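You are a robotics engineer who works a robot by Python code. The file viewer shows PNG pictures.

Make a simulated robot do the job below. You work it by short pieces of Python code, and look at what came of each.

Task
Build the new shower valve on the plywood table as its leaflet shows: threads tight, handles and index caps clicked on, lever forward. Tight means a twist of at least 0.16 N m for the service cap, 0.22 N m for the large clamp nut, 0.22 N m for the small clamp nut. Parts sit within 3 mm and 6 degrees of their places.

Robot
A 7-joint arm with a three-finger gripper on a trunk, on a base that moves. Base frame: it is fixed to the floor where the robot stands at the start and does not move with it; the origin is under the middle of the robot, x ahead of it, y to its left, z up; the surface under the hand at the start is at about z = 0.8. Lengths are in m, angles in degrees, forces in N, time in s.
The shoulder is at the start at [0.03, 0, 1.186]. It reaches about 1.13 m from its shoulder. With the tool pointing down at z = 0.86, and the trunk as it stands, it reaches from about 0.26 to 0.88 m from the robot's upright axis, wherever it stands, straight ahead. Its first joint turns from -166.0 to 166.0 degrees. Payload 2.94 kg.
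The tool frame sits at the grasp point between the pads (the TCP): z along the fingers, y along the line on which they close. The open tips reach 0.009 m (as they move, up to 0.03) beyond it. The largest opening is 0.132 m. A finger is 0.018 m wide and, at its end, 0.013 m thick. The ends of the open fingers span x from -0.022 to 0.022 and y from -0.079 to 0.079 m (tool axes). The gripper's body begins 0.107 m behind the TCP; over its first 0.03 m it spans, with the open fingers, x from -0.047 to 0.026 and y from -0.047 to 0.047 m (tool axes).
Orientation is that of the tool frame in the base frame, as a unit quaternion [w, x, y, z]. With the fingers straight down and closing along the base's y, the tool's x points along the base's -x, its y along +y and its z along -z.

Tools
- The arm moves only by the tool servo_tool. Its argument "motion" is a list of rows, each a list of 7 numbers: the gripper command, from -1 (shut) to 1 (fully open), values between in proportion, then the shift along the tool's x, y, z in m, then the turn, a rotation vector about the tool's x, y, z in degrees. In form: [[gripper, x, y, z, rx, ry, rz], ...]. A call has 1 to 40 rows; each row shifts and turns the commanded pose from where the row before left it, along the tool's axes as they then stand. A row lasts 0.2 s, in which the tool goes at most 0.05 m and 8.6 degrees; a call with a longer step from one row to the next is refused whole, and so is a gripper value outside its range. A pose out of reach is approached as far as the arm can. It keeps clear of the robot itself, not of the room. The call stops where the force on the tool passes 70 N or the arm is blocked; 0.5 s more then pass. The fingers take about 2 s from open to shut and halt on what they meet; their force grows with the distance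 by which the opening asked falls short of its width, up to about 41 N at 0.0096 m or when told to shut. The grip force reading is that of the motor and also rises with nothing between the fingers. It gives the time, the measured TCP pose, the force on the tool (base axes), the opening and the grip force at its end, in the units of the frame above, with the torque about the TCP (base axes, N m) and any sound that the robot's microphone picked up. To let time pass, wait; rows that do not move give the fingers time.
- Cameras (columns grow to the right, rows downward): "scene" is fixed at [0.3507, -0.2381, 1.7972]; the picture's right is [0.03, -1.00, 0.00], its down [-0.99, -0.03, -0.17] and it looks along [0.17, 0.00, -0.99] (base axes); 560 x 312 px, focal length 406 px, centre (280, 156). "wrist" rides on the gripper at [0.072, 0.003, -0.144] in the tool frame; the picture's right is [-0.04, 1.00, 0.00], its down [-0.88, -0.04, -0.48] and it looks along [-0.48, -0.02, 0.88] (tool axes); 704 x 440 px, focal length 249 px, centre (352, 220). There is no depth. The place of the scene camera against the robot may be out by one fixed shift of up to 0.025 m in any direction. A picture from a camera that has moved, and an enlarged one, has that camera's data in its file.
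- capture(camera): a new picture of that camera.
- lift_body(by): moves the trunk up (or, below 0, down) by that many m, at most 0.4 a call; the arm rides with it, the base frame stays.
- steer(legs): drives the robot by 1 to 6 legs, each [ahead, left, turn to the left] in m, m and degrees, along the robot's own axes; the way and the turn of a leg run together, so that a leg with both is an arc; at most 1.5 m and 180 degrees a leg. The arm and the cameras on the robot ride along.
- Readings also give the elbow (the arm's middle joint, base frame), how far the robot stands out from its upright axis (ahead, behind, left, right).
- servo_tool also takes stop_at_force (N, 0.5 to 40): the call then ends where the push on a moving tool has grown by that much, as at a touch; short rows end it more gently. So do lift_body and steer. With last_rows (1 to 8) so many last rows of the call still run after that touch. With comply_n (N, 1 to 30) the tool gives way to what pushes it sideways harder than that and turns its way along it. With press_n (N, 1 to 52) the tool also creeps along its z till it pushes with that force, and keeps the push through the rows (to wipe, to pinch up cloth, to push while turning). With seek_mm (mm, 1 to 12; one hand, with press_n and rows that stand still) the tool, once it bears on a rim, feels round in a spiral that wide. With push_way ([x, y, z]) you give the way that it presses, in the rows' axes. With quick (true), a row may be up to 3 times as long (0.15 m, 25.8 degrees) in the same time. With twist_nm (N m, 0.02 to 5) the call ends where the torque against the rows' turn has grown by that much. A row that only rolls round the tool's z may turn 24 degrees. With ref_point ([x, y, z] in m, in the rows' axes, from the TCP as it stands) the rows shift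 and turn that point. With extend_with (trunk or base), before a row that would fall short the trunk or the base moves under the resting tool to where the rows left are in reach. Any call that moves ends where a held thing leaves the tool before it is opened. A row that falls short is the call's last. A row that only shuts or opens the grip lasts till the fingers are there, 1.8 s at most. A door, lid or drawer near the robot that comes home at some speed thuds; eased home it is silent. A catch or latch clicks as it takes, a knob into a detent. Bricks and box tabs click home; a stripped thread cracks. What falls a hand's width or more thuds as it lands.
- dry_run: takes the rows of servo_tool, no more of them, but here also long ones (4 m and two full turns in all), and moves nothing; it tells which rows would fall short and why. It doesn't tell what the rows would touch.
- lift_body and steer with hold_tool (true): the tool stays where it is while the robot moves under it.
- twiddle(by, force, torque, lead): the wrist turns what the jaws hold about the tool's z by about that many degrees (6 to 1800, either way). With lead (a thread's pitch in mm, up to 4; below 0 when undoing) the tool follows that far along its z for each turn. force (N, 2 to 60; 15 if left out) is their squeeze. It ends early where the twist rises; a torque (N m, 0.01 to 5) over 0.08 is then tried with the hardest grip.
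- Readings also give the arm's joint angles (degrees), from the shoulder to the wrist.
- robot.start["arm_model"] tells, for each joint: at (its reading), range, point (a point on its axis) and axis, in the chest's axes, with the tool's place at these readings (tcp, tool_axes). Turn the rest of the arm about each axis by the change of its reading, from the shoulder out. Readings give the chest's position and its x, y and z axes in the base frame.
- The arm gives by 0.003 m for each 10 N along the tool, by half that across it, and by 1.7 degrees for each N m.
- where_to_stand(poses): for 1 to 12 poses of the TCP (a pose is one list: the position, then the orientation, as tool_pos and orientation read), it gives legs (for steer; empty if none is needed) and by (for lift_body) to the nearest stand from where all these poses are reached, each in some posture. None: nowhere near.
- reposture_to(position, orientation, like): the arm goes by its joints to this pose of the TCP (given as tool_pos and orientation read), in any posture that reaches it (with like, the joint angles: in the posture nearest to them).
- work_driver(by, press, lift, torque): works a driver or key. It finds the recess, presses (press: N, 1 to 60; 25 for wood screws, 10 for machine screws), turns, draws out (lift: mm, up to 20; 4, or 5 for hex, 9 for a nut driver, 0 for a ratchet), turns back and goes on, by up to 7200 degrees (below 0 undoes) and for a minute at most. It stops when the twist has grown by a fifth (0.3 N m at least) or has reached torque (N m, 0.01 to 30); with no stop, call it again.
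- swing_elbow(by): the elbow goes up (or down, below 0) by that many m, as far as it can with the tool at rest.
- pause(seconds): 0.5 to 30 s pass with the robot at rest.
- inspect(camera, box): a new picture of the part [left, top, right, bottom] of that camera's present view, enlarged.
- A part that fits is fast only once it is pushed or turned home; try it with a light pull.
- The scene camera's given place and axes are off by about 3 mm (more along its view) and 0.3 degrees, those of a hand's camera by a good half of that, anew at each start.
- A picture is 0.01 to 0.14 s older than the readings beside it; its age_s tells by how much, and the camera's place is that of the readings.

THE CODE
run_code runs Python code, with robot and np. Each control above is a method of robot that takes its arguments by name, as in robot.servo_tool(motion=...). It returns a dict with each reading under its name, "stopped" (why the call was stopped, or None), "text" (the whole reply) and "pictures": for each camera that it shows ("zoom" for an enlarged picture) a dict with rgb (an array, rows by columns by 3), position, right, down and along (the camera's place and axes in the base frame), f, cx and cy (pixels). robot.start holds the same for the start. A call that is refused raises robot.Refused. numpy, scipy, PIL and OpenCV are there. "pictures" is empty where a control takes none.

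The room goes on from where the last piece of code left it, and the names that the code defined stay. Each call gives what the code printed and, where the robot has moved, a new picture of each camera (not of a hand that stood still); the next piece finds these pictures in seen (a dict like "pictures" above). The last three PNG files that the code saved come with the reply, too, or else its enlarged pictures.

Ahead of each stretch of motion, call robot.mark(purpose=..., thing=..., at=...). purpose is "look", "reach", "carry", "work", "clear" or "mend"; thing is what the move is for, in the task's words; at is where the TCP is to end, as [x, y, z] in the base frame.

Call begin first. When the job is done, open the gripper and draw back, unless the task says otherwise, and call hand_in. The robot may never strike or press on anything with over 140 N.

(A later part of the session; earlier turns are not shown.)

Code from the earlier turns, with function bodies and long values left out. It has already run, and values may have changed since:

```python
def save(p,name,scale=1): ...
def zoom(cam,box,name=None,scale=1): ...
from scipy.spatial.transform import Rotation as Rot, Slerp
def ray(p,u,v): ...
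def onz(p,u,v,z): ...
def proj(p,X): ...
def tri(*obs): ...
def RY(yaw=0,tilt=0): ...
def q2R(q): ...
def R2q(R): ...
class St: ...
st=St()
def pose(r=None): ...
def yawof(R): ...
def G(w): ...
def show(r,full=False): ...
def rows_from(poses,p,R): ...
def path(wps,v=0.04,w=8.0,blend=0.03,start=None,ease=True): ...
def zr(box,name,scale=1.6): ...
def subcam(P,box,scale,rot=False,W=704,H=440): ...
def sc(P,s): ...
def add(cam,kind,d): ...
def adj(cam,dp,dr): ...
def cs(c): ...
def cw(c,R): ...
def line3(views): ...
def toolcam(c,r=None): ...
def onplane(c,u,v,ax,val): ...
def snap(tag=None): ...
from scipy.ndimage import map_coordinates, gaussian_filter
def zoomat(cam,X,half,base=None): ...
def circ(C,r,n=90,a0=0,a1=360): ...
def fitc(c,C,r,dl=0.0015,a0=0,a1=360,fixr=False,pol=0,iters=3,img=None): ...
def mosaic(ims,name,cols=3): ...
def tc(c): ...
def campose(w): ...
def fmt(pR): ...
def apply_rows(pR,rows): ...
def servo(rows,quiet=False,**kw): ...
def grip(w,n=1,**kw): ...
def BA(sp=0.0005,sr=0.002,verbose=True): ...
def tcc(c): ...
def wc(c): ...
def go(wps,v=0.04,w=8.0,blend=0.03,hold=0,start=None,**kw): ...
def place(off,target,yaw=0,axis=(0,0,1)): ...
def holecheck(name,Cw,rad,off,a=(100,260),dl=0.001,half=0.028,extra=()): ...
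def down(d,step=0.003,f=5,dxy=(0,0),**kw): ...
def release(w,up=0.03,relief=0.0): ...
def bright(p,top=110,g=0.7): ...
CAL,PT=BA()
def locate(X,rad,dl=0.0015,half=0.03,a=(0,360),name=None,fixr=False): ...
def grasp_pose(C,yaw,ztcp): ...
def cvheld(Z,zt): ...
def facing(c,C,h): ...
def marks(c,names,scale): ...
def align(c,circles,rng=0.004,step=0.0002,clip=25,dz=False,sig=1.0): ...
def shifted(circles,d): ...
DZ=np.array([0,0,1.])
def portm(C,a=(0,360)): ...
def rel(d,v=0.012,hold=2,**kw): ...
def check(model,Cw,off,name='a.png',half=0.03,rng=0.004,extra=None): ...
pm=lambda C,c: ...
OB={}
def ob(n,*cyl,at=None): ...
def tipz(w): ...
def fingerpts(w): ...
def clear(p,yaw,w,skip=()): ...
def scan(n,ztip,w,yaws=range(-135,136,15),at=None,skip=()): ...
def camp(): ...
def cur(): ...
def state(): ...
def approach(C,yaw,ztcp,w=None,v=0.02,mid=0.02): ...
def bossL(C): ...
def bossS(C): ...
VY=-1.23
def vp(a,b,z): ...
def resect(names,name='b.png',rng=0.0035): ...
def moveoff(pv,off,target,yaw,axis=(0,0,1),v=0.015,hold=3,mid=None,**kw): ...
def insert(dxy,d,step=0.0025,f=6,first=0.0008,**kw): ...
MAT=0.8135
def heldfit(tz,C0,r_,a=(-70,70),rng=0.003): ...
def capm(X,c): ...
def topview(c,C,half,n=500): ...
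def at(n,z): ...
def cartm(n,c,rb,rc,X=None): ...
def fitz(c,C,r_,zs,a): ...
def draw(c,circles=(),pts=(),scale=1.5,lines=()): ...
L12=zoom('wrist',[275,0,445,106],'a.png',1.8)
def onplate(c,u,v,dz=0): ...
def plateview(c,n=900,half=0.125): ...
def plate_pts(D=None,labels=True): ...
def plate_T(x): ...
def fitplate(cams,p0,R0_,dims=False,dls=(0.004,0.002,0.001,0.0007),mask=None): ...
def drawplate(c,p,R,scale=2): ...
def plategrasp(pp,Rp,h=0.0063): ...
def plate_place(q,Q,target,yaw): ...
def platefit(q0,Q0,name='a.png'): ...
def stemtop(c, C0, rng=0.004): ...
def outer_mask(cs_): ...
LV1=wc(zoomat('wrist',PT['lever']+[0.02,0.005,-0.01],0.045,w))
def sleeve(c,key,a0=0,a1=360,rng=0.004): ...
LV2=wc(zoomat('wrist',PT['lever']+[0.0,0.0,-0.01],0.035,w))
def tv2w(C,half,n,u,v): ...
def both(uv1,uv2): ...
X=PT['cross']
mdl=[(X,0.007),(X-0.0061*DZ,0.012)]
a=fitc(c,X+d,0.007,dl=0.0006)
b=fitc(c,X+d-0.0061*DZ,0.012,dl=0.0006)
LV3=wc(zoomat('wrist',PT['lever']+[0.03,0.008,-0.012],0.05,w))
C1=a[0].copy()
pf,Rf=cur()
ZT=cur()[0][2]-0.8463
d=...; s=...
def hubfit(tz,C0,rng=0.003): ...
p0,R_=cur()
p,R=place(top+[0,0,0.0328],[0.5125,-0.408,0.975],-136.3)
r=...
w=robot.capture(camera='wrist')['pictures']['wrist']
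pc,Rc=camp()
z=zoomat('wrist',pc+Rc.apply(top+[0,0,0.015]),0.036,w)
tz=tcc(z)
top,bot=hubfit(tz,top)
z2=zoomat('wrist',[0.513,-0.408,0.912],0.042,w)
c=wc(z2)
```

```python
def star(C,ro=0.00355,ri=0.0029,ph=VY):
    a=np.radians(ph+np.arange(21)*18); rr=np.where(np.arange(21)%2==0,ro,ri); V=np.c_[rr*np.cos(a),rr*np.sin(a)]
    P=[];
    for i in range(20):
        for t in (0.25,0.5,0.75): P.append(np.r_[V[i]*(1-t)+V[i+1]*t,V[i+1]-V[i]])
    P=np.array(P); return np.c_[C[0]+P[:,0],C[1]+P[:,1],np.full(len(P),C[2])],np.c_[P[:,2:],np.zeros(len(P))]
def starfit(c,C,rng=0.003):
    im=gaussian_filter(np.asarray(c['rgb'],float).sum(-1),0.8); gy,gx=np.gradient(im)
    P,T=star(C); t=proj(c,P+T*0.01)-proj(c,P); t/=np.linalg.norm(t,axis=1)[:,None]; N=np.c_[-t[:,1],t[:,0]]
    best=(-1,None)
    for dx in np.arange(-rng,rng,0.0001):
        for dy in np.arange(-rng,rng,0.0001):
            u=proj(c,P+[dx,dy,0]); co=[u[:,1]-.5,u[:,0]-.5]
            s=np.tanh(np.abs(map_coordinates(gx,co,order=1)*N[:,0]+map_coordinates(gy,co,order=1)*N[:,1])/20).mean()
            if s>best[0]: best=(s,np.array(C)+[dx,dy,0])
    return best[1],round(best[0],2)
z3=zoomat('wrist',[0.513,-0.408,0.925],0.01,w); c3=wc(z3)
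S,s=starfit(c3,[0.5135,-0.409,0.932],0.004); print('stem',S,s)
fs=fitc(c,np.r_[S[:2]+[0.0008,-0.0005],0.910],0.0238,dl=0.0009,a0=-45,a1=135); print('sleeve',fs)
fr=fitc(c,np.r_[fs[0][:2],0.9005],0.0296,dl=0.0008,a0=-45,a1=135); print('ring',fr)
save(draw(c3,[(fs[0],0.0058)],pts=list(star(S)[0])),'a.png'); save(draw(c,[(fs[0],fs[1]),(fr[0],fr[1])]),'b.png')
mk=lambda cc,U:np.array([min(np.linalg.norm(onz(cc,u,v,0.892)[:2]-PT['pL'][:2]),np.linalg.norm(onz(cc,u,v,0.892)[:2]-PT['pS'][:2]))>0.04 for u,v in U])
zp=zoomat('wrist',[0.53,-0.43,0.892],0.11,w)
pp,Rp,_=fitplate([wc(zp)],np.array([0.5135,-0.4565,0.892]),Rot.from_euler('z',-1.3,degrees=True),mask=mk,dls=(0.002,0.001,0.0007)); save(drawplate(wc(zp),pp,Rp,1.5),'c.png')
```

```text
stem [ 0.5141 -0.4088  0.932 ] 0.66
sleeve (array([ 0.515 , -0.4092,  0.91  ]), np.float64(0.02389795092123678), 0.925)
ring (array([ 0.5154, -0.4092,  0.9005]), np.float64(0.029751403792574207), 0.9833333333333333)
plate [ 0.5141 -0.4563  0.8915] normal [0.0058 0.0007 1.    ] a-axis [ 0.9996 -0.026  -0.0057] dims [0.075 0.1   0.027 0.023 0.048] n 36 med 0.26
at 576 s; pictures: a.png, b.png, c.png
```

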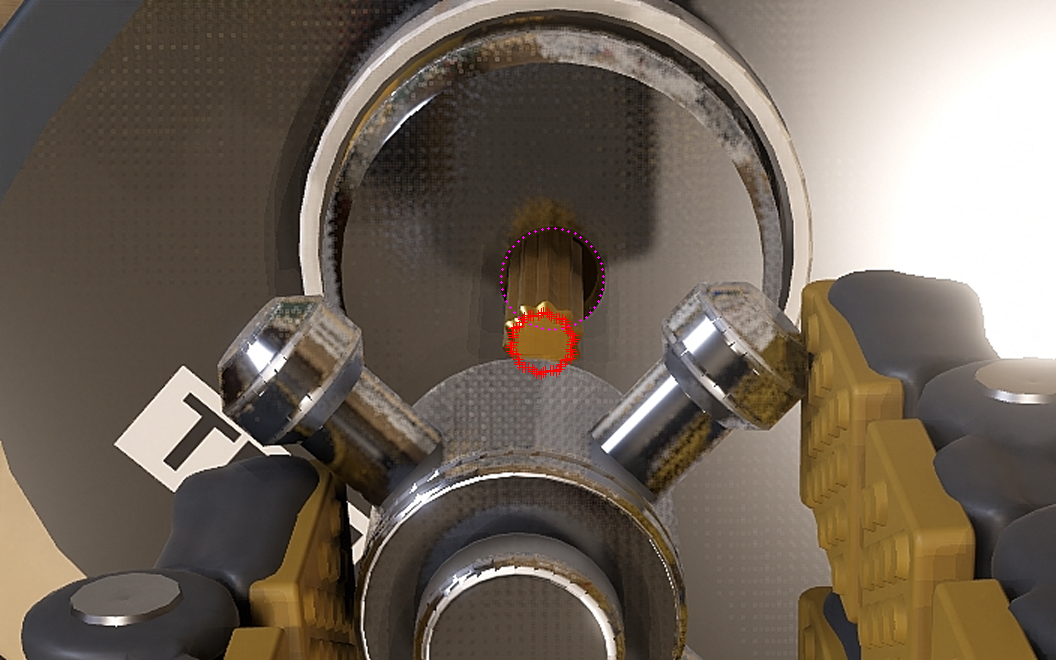

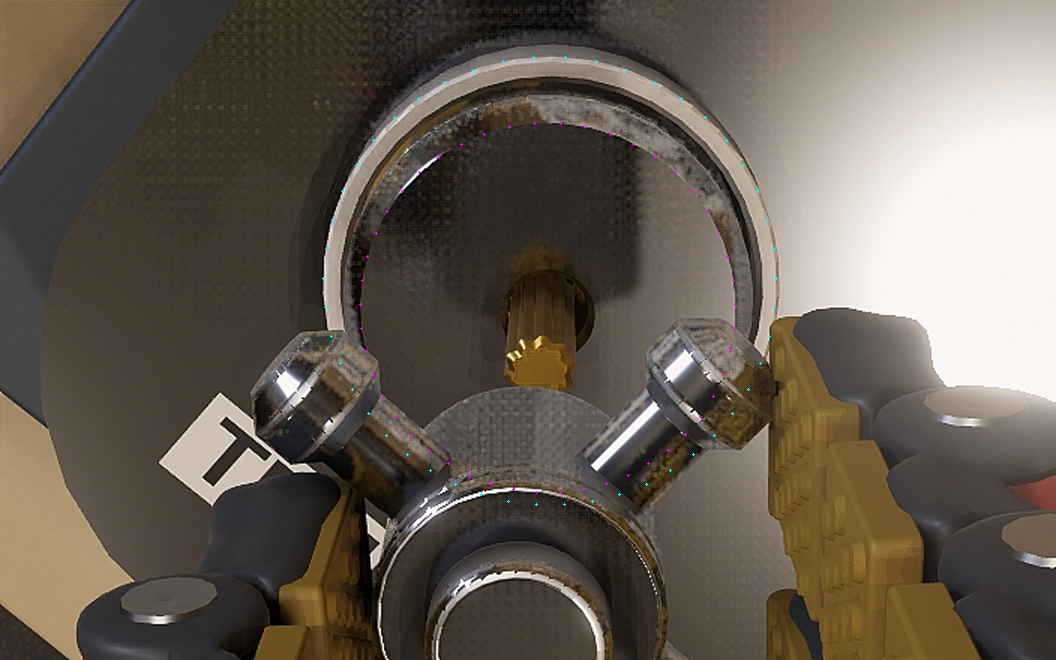

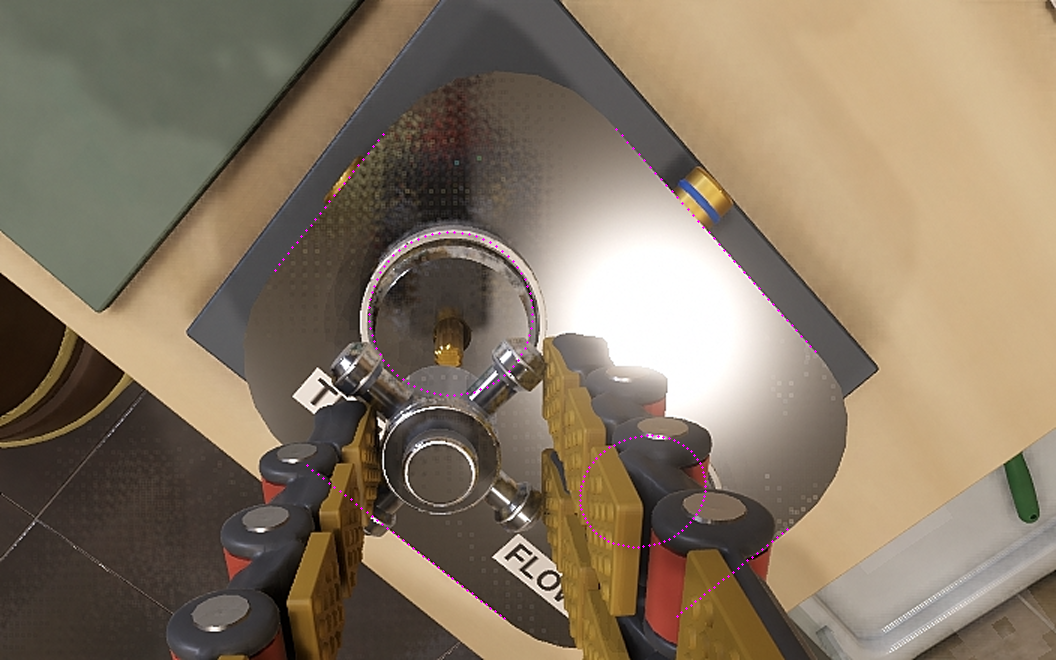

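```python
DSL=S[:2]-fs[0][:2]; DRL=S[:2]-fr[0][:2]
offb=np.array([0.0001,-0.00395,0.0398])
r=moveoff(camp(),offb,[*S[:2],0.9355],-136.4,v=0.018,mid=0.018,hold=2)
w=robot.capture(camera='wrist')['pictures']['wrist']; pc,Rc=camp()
z2=zoomat('wrist',[0.516,-0.405,0.912],0.042,w); c=wc(z2)
C0=np.r_[fs[0][:2],0.910]; C2=np.r_[fr[0][:2],0.9005]
d,s=align(c,[(C0,fs[1],10,80),(C2,fr[1],0,90)],0.003,0.0002); print(d,s)
fs2=fitc(c,C0+d,fs[1],dl=0.0006,a0=15,a1=75,fixr=True); fr2=fitc(c,C2+d,fr[1],dl=0.0006,a0=-10,a1=100,fixr=True); print(fs2,fr2)
Xb=pc+Rc.apply(offb); print('bottom',Xb,'need',fs2[0][:2]+DSL-Xb[:2],fr2[0][:2]+DRL-Xb[:2])
save(draw(c,[(fs2[0],fs2[1]),(fr2[0],fr2[1])]),'a.png')
top,bot=hubfit(tcc(z2),top)
```

```text
t=576.8 p=[ 0.5159 -0.4097  0.9757] yaw=-136.2 z=[-0.0037 -0.0015 -1.    ] F=[0.8, 0.0, -2.1] T=[0.03, -0.03, -0.04] gap=0.0372 gf=32.2 j=[40.2, 24.1, 29.3, 78.6, -0.2, 47.8, 96.1] stop=None {'mean force': [-0.33, -0.24, -0.96], "joints allow a turn about the tool's z of": [70.0, -260.0]}
[-0.0007  0.0002  0.    ] 0.8004668815130548
(array([ 0.5143, -0.409 ,  0.91  ]), np.float64(0.02389795092123678), 0.975) (array([ 0.5147, -0.409 ,  0.9005]), np.float64(0.029751403792574207), 0.9916666666666667)
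bottom [ 0.5132 -0.4073  0.9352] need [ 0.0003 -0.0012] [ 0.0002 -0.0013]
hub top [-0.     -0.0039  0.007 ] 0.84 bottom (array([ 0.0002, -0.004 ,  0.039 ]), 0.0125, 1.0)
at 577 s; pictures: scene, wrist, a.png
```

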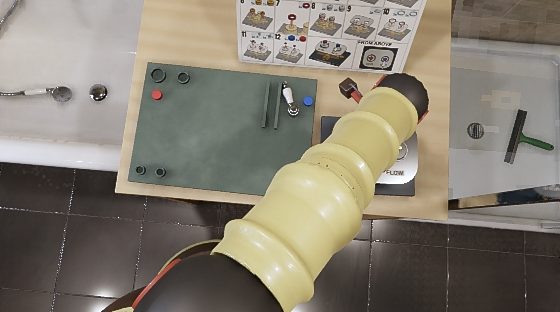

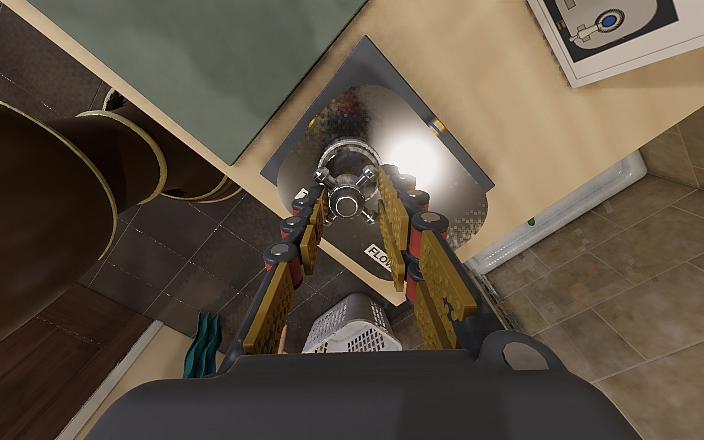

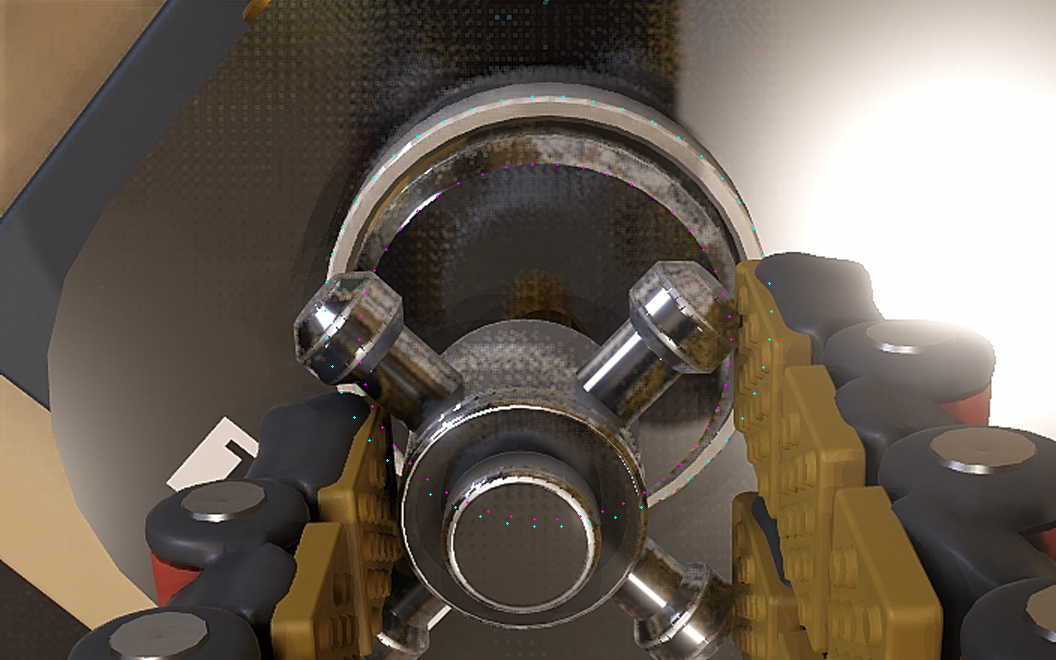

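```python
r=insert([0.0002,-0.0010],0.027,step=0.0025,f=6,first=0.0005)
print(r['text'][-500:] if 'sound' in r['text'] else 'no sound')
state()
def check_cross(name='a.png'):
    global top,bot
    w=robot.capture(camera='wrist')['pictures']['wrist']; pc,Rc=camp()
    z2=zoomat('wrist',[0.516,-0.405,0.915],0.042,w); c=wc(z2)
    C2=np.r_[fr[0][:2],0.9005]
    d,s=align(c,[(C0,fs[1],20,70),(C2,fr[1],10,80)],0.003,0.0002)
    top,bot=hubfit(tcc(z2),top)
    Xb=pc+Rc.apply(bot+[0,0,0.0008]); print('bottom',Xb,'stem',C0[:2]+d[:2]+DSL,round(s,2))
    save(draw(c,[(C0+d,fs[1]),(C2+d,fr[1])]),name)
check_cross()
```

```text
t=579.4 p=[ 0.5165 -0.4106  0.9502] yaw=-136.2 z=[-0.0019 -0.0007 -1.    ] F=[1.9, 0.9, 3.6] T=[0.08, -0.03, 0.0] gap=0.0372 gf=31.9 j=[40.4, 25.8, 30.2, 78.1, 0.0, 45.6, 95.9] stop=None {"joints allow a turn about the tool's z of": [70.0, -260.0], 'heard': 'snap'}
no sound
cmd [ 0.5161 -0.411   0.9484] yaw=-136.19 z=[-0.0037 -0.    ] | cam [ 0.5171 -0.4107  0.9515] yaw=-136.24 z=[0.0015 0.0017] | fused [ 0.5168 -0.4106  0.9509] yaw=-136.22 z=[-0.0002  0.0005]
hub top [-0.     -0.0039  0.007 ] 0.84 bottom (array([ 0.0003, -0.0039,  0.039 ]), 0.0125, 1.0)
bottom [ 0.5146 -0.4076  0.9117] stem [ 0.514  -0.4077] 0.81
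at 579 s; pictures: scene, wrist, a.png
```

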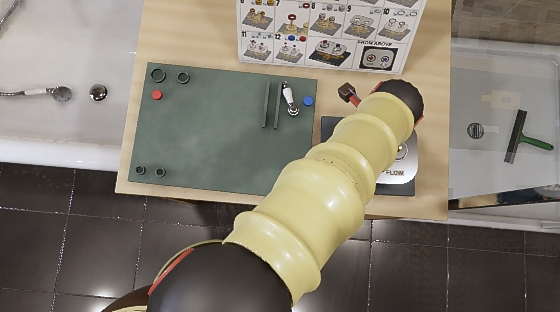

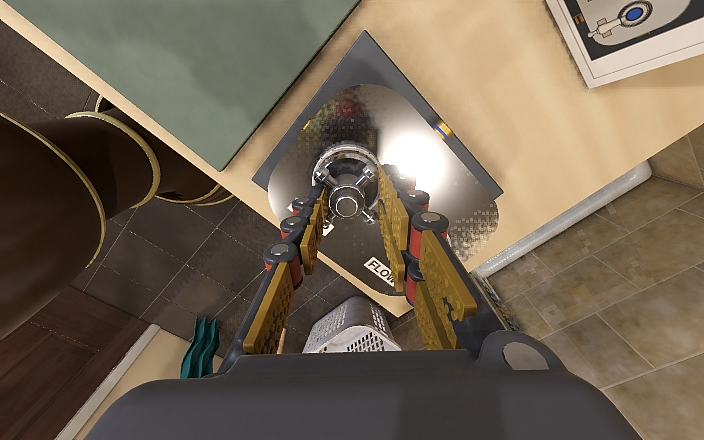

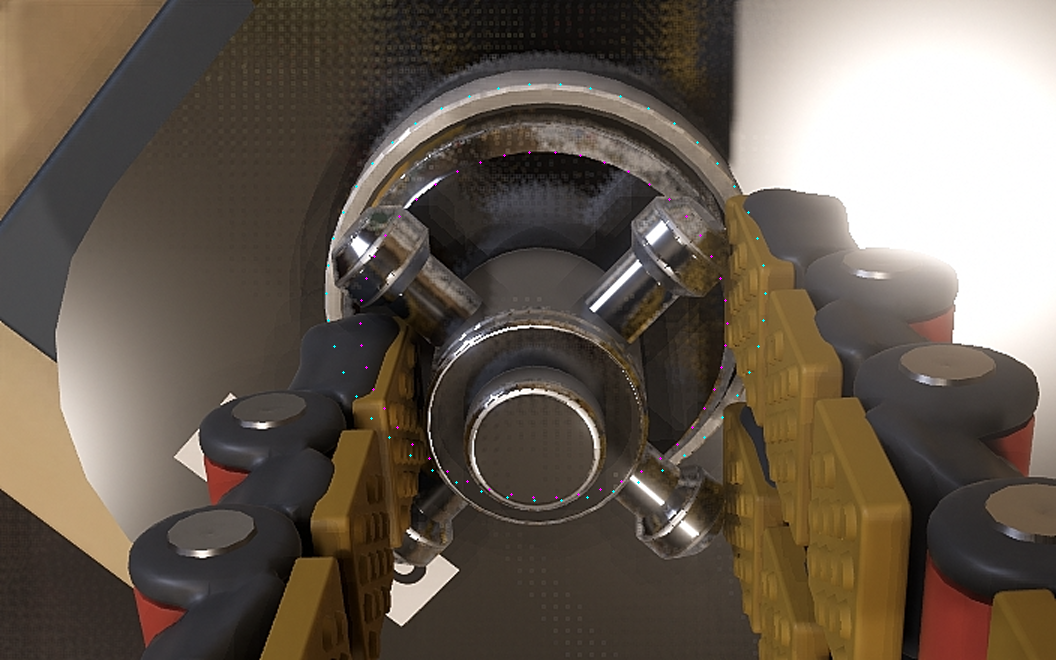

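```python
robot.mark(purpose='work',thing='cross handle',at=[0.5165,-0.4106,0.950])
def zrows(ds,hold=3,**kw):
    return servo([[st.g,0,0,float(d),0,0,0] for d in ds]+[[st.g,0,0,0,0,0,0]]*hold,**kw)
r=zrows([0.001,0.001,0.001],3); state()
```

```text
t=580.7 p=[ 0.517  -0.4113  0.9511] yaw=-136.2 z=[ 0.0019  0.0007 -1.    ] F=[0.1, 2.3, 10.4] T=[0.14, 0.0, 0.01] gap=0.0372 gf=31.6 j=[40.4, 26.2, 30.1, 77.7, 0.1, 45.8, 95.8] stop=None {'mean force': [0.67, 2.94, 9.96], "joints allow a turn about the tool's z of": [70.0, -260.0]}
cmd [ 0.5161 -0.411   0.9454] yaw=-136.19 z=[-0.0037 -0.    ] | cam [ 0.5156 -0.4124  0.9493] yaw=-136.23 z=[0.0011 0.0014] | fused [ 0.5163 -0.4119  0.9502] yaw=-136.22 z=[0.0015 0.0011]
at 581 s; pictures: scene, wrist
```

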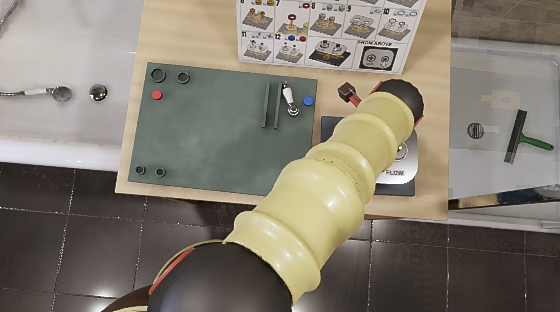

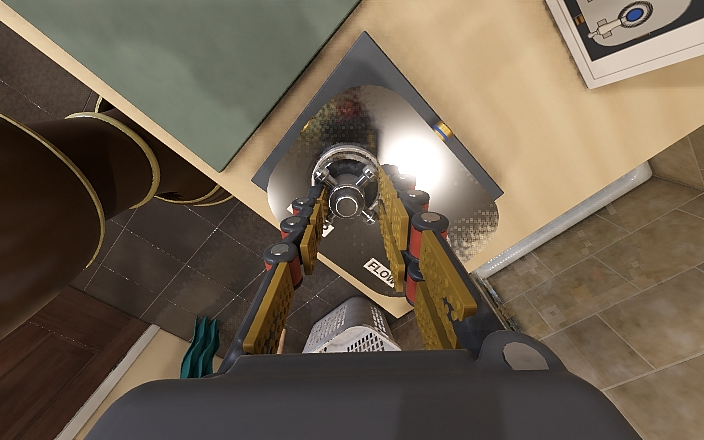

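```python
r=zrows([-0.002,-0.002,-0.0015,-0.0012],3); state(); check_cross()
```

```text
t=582.2 p=[ 0.5169 -0.4113  0.9511] yaw=-136.2 z=[ 0.0019  0.0007 -1.    ] F=[4.8, -1.6, -3.7] T=[0.03, -0.18, 0.0] gap=0.0372 gf=31.5 j=[40.4, 25.6, 30.3, 78.3, 0.1, 45.5, 95.7] stop=None {'mean force': [3.99, -0.23, -3.92], "joints allow a turn about the tool's z of": [70.0, -260.0]}
cmd [ 0.5162 -0.411   0.9521] yaw=-136.19 z=[-0.0037 -0.    ] | cam [ 0.5156 -0.4124  0.9492] yaw=-136.21 z=[0.0014 0.0016] | fused [ 0.5162 -0.4119  0.9502] yaw=-136.21 z=[0.0016 0.0012]
hub top [-0.     -0.0039  0.007 ] 0.82 bottom (array([ 0.0003, -0.004 ,  0.039 ]), 0.0125, 1.0)
bottom [ 0.5131 -0.4093  0.9094] stem [ 0.5122 -0.4093] 0.8
at 582 s; pictures: scene, wrist, a.png
```

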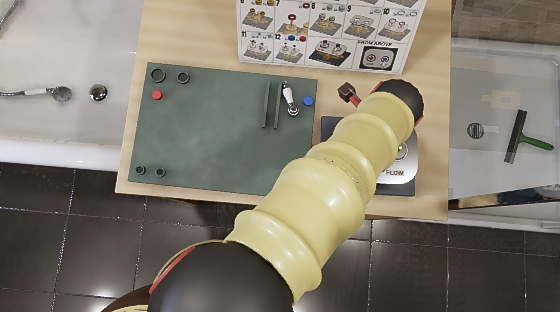

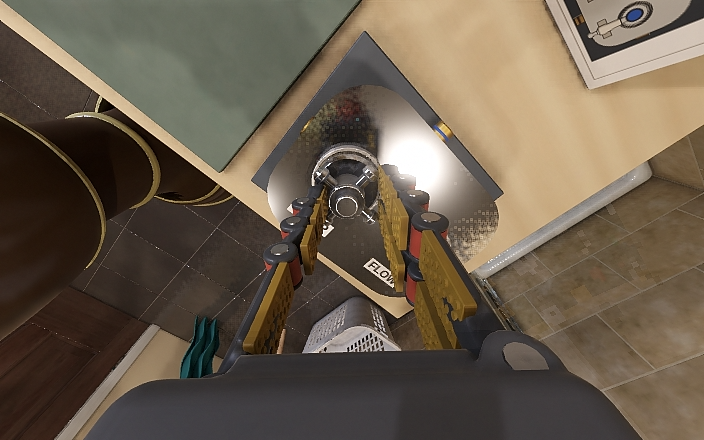

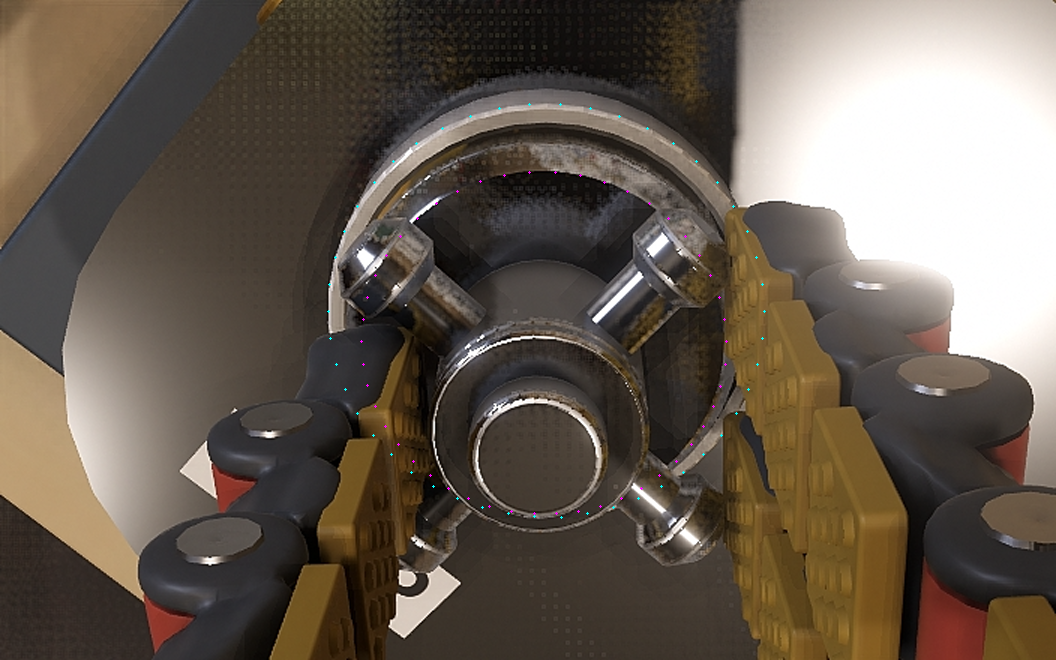

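```python
zl=zoomat('scene',PT['lever']+[0.03,0.008,-0.01],0.055); LVS=cs(zl)
save(LV3,'a.png',1.5); save(LVS,'b.png',1.8)
print(LV3['position'],LVS['position'],LVS['rgb'].shape)
try: save(L12,'c.png',1.5); print(L12['position'])
except Exception as e: print(e)
```

```text
[ 0.7289 -0.081   1.0291] [ 0.3425 -0.246   1.8033] (312, 560, 3)
[ 0.653  -0.2427  1.0463]
at 582 s; pictures: a.png, b.png, c.png
```

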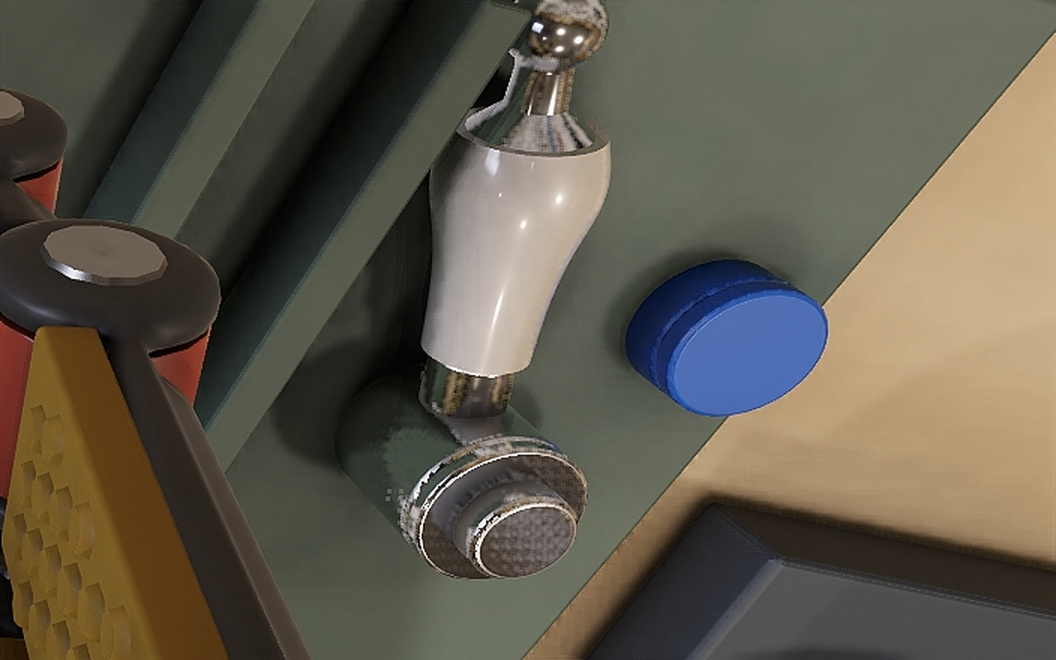

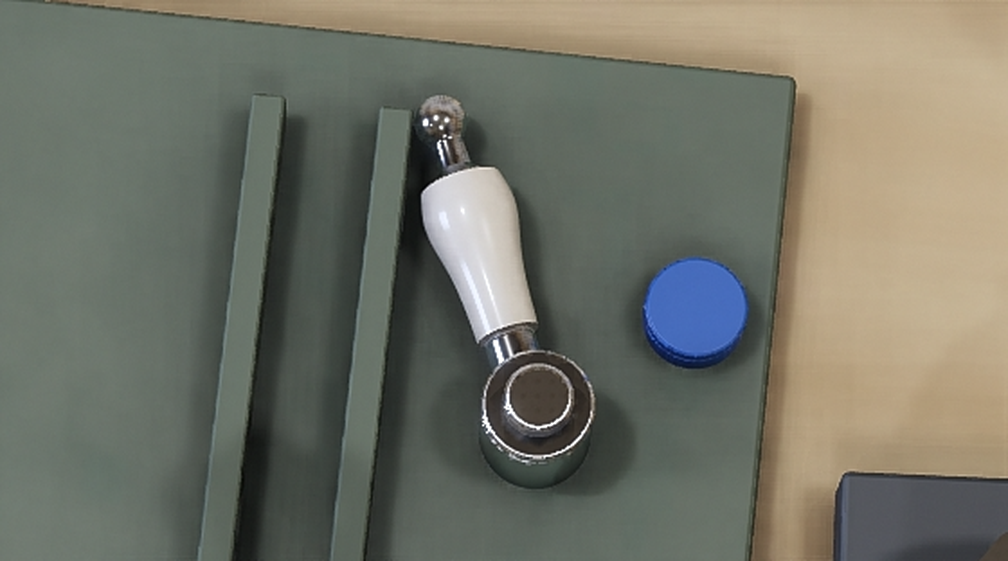

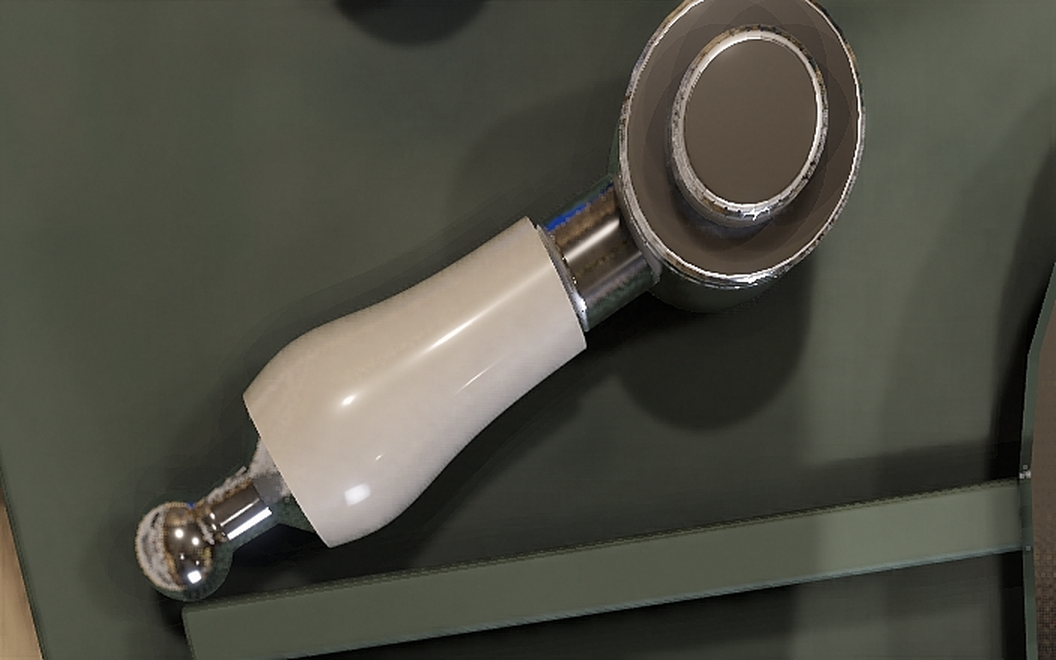

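```python
def T3(a,b,c_): return tri((LV3,a[0]/1.5,a[1]/1.5),(LVS,b[0]/1.8,b[1]/1.8),(L12,c_[0]/1.5,c_[1]/1.5))
ball=T3((566,28),(441,120),(184,552)); print('ball',ball)
pf_=T3((531,122),(460,180),(287,470)); print('porcelain far end',pf_)
pn=T3((476,345),(508,333),(556,281)); print('porcelain near end',pn)
sp=T3((528,540),(538,397),(750,121)); print('spigot',sp)
ht=T3((502,515),(538,405),(740,133)); print('hub top',ht)
d=ball[0]-pn[0]; print('dir',np.degrees(np.arctan2(d[1],d[0])),'pitch',np.degrees(np.arcsin(d[2]/np.linalg.norm(d))))
print(sp[0]-ht[0])
X=sp[0]
mosaic([draw(k,[(X,0.0068),(X-0.0061*DZ,0.0121),(np.r_[X[:2],MAT+0.0008],0.0125)],scale=1) for k in (LV3,L12,LV1,LV2)],'a.png',2)
```

```text
ball (array([ 0.6906, -0.2496,  0.8258]), [0.0002929811383163406, 0.00043743802938747207, 0.00016254167216628518])
porcelain far end (array([ 0.6761, -0.2548,  0.8236]), [0.00016284407648319127, 0.0007198392498407425, 0.0008327627570101102])
porcelain near end (array([ 0.6395, -0.2666,  0.8241]), [0.0001798077919562676, 0.0006140497366705095, 0.0007468937595384002])
spigot (array([ 0.6185, -0.2732,  0.8455]), [6.0749547737449266e-05, 0.000641868567932801, 0.0006839187319789268])
hub top (array([ 0.6184, -0.2734,  0.839 ]), [0.00019851632601072125, 0.0006037587155736131, 0.000759207826904269])
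dir 18.367580367491716 pitch 1.7912713118520103
[0.0001 0.0002 0.0065]
at 582 s; pictures: a.png
```

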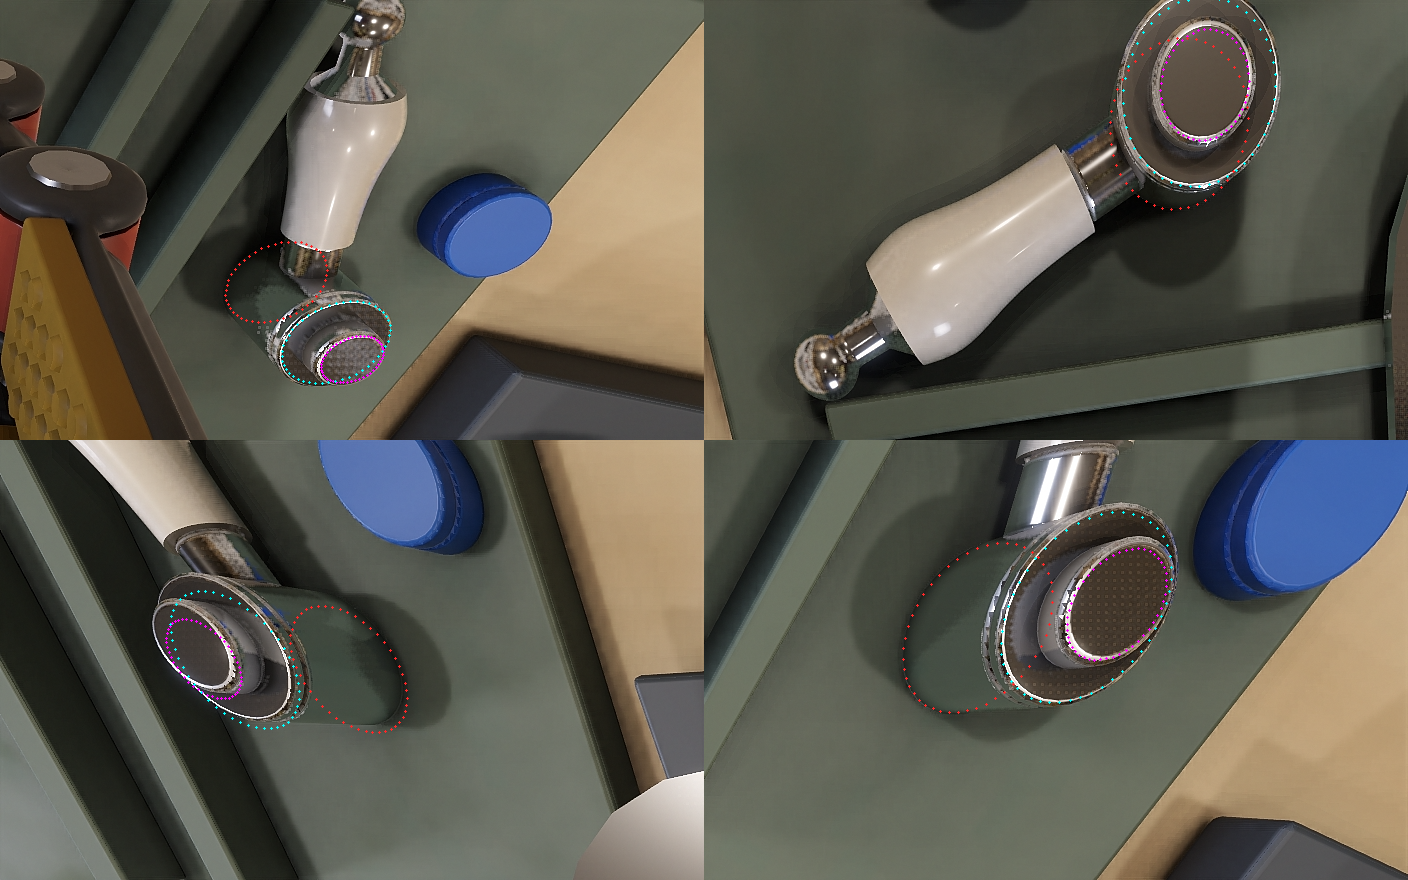

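```python
OB.pop('cross',None)
PT['lever']=np.array([0.6187,-0.2732,0.846])
robot.mark(purpose='clear',thing='cross handle',at=[0.516,-0.411,0.995])
r=servo([[st.g,0,0,0.0013,0,0,0],[G(0.054),0,0,0,0,0,0]])
p0,R_=cur()
p,R=grasp_pose(PT['lever'],-161.8,0.888)
robot.mark(purpose='reach',thing='lever',at=[0.6187,-0.2732,0.856])
r=go([(p0+[0,0,0.05],None,G(0.054)),(p+[-0.012,-0.015,0.095],R,G(0.038)),(p,R,G(0.036))],v=0.04,blend=0.03,hold=2)
state()
w=robot.capture(camera='wrist')['pictures']['wrist']; z=zoomat('wrist',PT['lever']-0.012*DZ,0.03,w); c=wc(z)
X=PT['lever']
d,s=align(c,[(X,0.0068),(X-0.0061*DZ,0.0121)],0.004); print(d,s)
a=fitc(c,X+d,0.0068,dl=0.0006); b=fitc(c,X+d-0.0061*DZ,0.0121,dl=0.0006); print(a,b)
save(draw(c,[(a[0],a[1]),(b[0],b[1]),(np.r_[a[0][:2],MAT+0.0008],0.0125)]),'a.png')
z4=zoomat('wrist',PT['lever']+[0.035,0.012,-0.02],0.062,w); LV4=wc(z4)
save(topview(LV4,[0.655,-0.262,0.825],0.055,880),'b.png')
```

```text
t=583.4 p=[ 0.516 -0.412  0.951] yaw=-136.2 z=[-0.0007  0.0019 -1.    ] F=[-0.2, 0.2, 0.2] T=[0.02, 0.04, 0.0] gap=0.0545 gf=0.0 j=[40.4, 25.9, 30.2, 78.0, 0.1, 45.7, 95.8] stop=None {"joints allow a turn about the tool's z of": [70.0, -260.0]}
t=586.3 p=[ 0.6191 -0.2726  0.8869] yaw=-161.8 z=[-0.0023  0.0017 -1.    ] F=[-0.5, 0.0, 0.0] T=[0.0, -0.02, -0.02] gap=0.0361 gf=0.1 j=[24.9, 32.0, 31.6, 74.7, 0.0, 41.5, 137.0] stop=None {'mean force': [0.02, -0.08, -0.14], "joints allow a turn about the tool's z of": [30.0, -310.0]}
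cmd [ 0.6185 -0.2724  0.888 ] yaw=-161.80 z=[ 0. -0.] | cam [ 0.619  -0.2736  0.8883] yaw=-161.93 z=[ 0.0008 -0.0005] | fused [ 0.6191 -0.2731  0.8876] yaw=-161.88 z=[-0.0008  0.0006]
[ 0.0003 -0.0007  0.    ] 0.902021974338443
(array([ 0.619 , -0.2738,  0.846 ]), np.float64(0.00681707107049677), 1.0) (array([ 0.619 , -0.2738,  0.8399]), np.float64(0.012193991391651164), 0.9833333333333333)
at 586 s; pictures: scene, wrist, a.png, b.png
```

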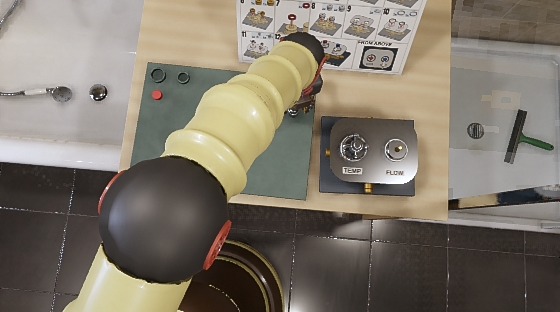

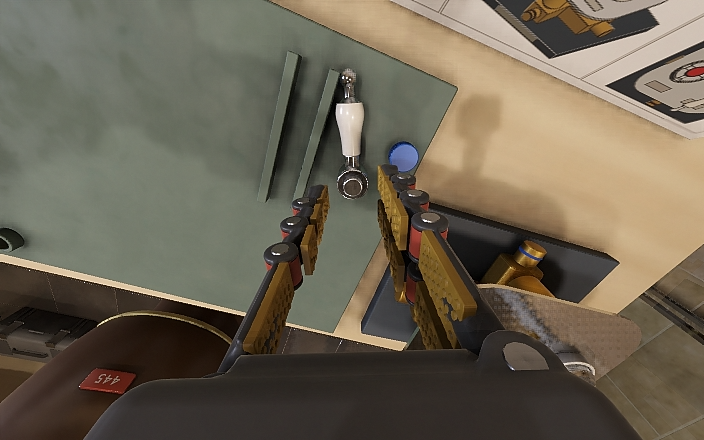

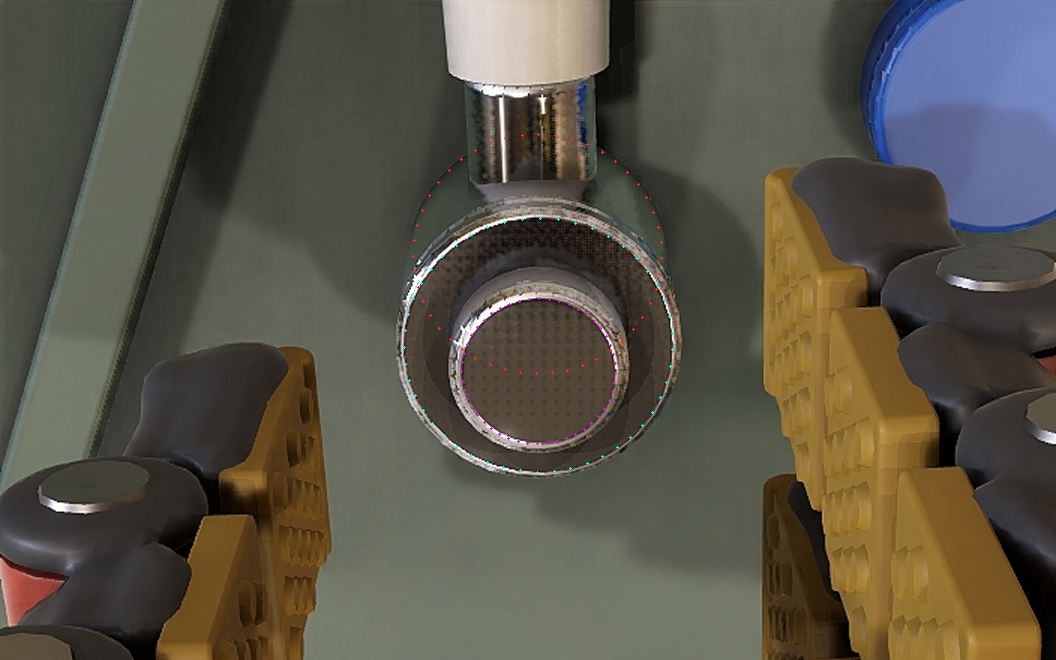

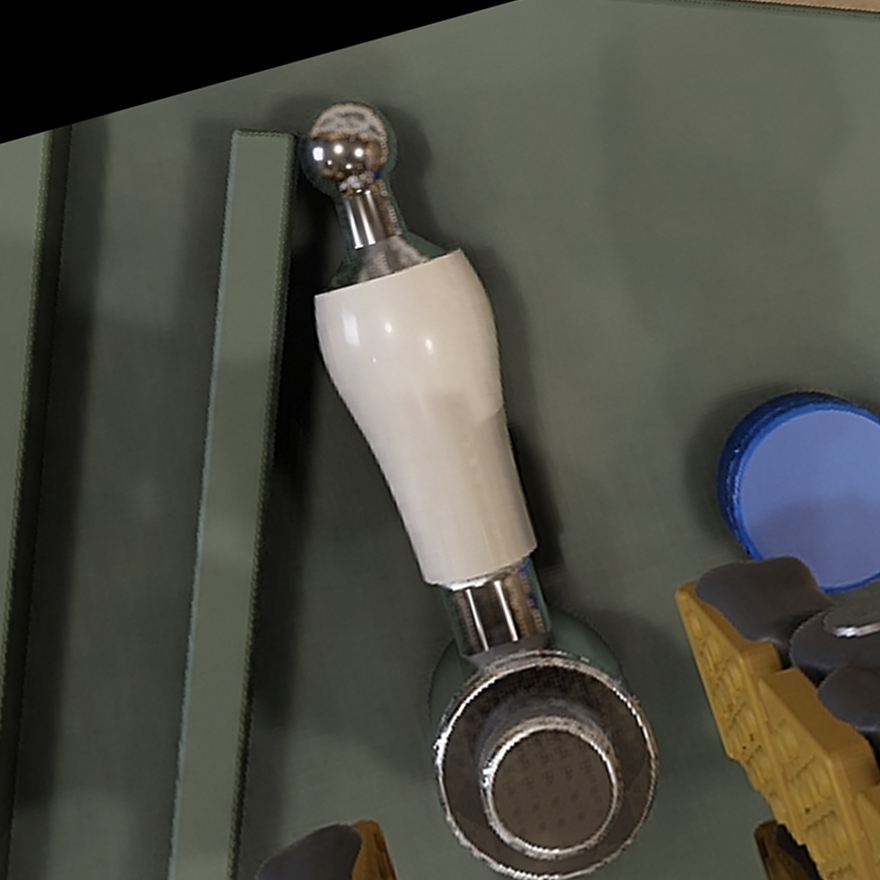

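```python
C1=a[0].copy()
pc,Rc=camp(); pf,Rf=cur()
p,R=grasp_pose(C1,-162.6,0.8565); p[:2]+=(pf-pc)[:2]
r=go([(p+[0,0,0.014],R,G(0.0335)),(p,R,G(0.0335))],v=0.014,start=(pf,Rf),stop_at_force=3)
state()
if not r['stopped']:
    r=grip(0.015)
    w=robot.capture(camera='wrist')['pictures']['wrist']; z=zoomat('wrist',C1-0.012*DZ,0.03,w); tz=tcc(z)
    ZT=cur()[0][2]-0.846
    d,s=align(tz,[(np.array([0,0.0008,ZT]),0.0068),(np.array([0,0.0008,ZT+0.0061]),0.0121)],0.003); top=np.array([0,0.0008,ZT])+d; print(top,s)
    save(draw(tz,[(top,0.0068),(top+[0,0,0.0061],0.0121),(top+[0,0,0.032],0.0125)]),'a.png')
    z4=zoomat('wrist',PT['lever']+[0.035,0.012,-0.02],0.062,w); LV5=tcc(z4)
    save(draw(LV5,[(top+[0.076,0,0.021],0.006),(top+[0,0,0.0061],0.0121)]),'b.png')
```

```text
t=588.2 p=[ 0.6184 -0.2718  0.8557] yaw=-162.6 z=[-0.0017 -0.0023 -1.    ] F=[-0.9, -0.2, -0.3] T=[-0.03, 0.04, -0.01] gap=0.0341 gf=0.0 j=[24.8, 34.5, 32.5, 73.7, -0.2, 38.9, 138.0] stop=None {"joints allow a turn about the tool's z of": [30.0, -310.0]}
cmd [ 0.6188 -0.2726  0.8565] yaw=-162.60 z=[ 0. -0.] | cam [ 0.6188 -0.2725  0.8567] yaw=-162.60 z=[ 0.0024 -0.0036] | fused [ 0.6186 -0.2722  0.8562] yaw=-162.61 z=[ 0.0004 -0.0029]
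t=589.4 p=[ 0.6184 -0.2717  0.8558] yaw=-162.6 z=[-0.0017 -0.0023 -1.    ] F=[-0.4, -0.2, 0.4] T=[0.02, 0.0, 0.0] gap=0.0251 gf=38.3 j=[24.8, 34.5, 32.5, 73.7, -0.2, 39.0, 137.9] stop=None {'mean force': [-0.04, 0.3, 0.17], "joints allow a turn about the tool's z of": [30.0, -310.0]}
[-0.0004  0.0008  0.0102] 0.8395225128871944
at 589 s; pictures: scene, wrist, a.png, b.png
```

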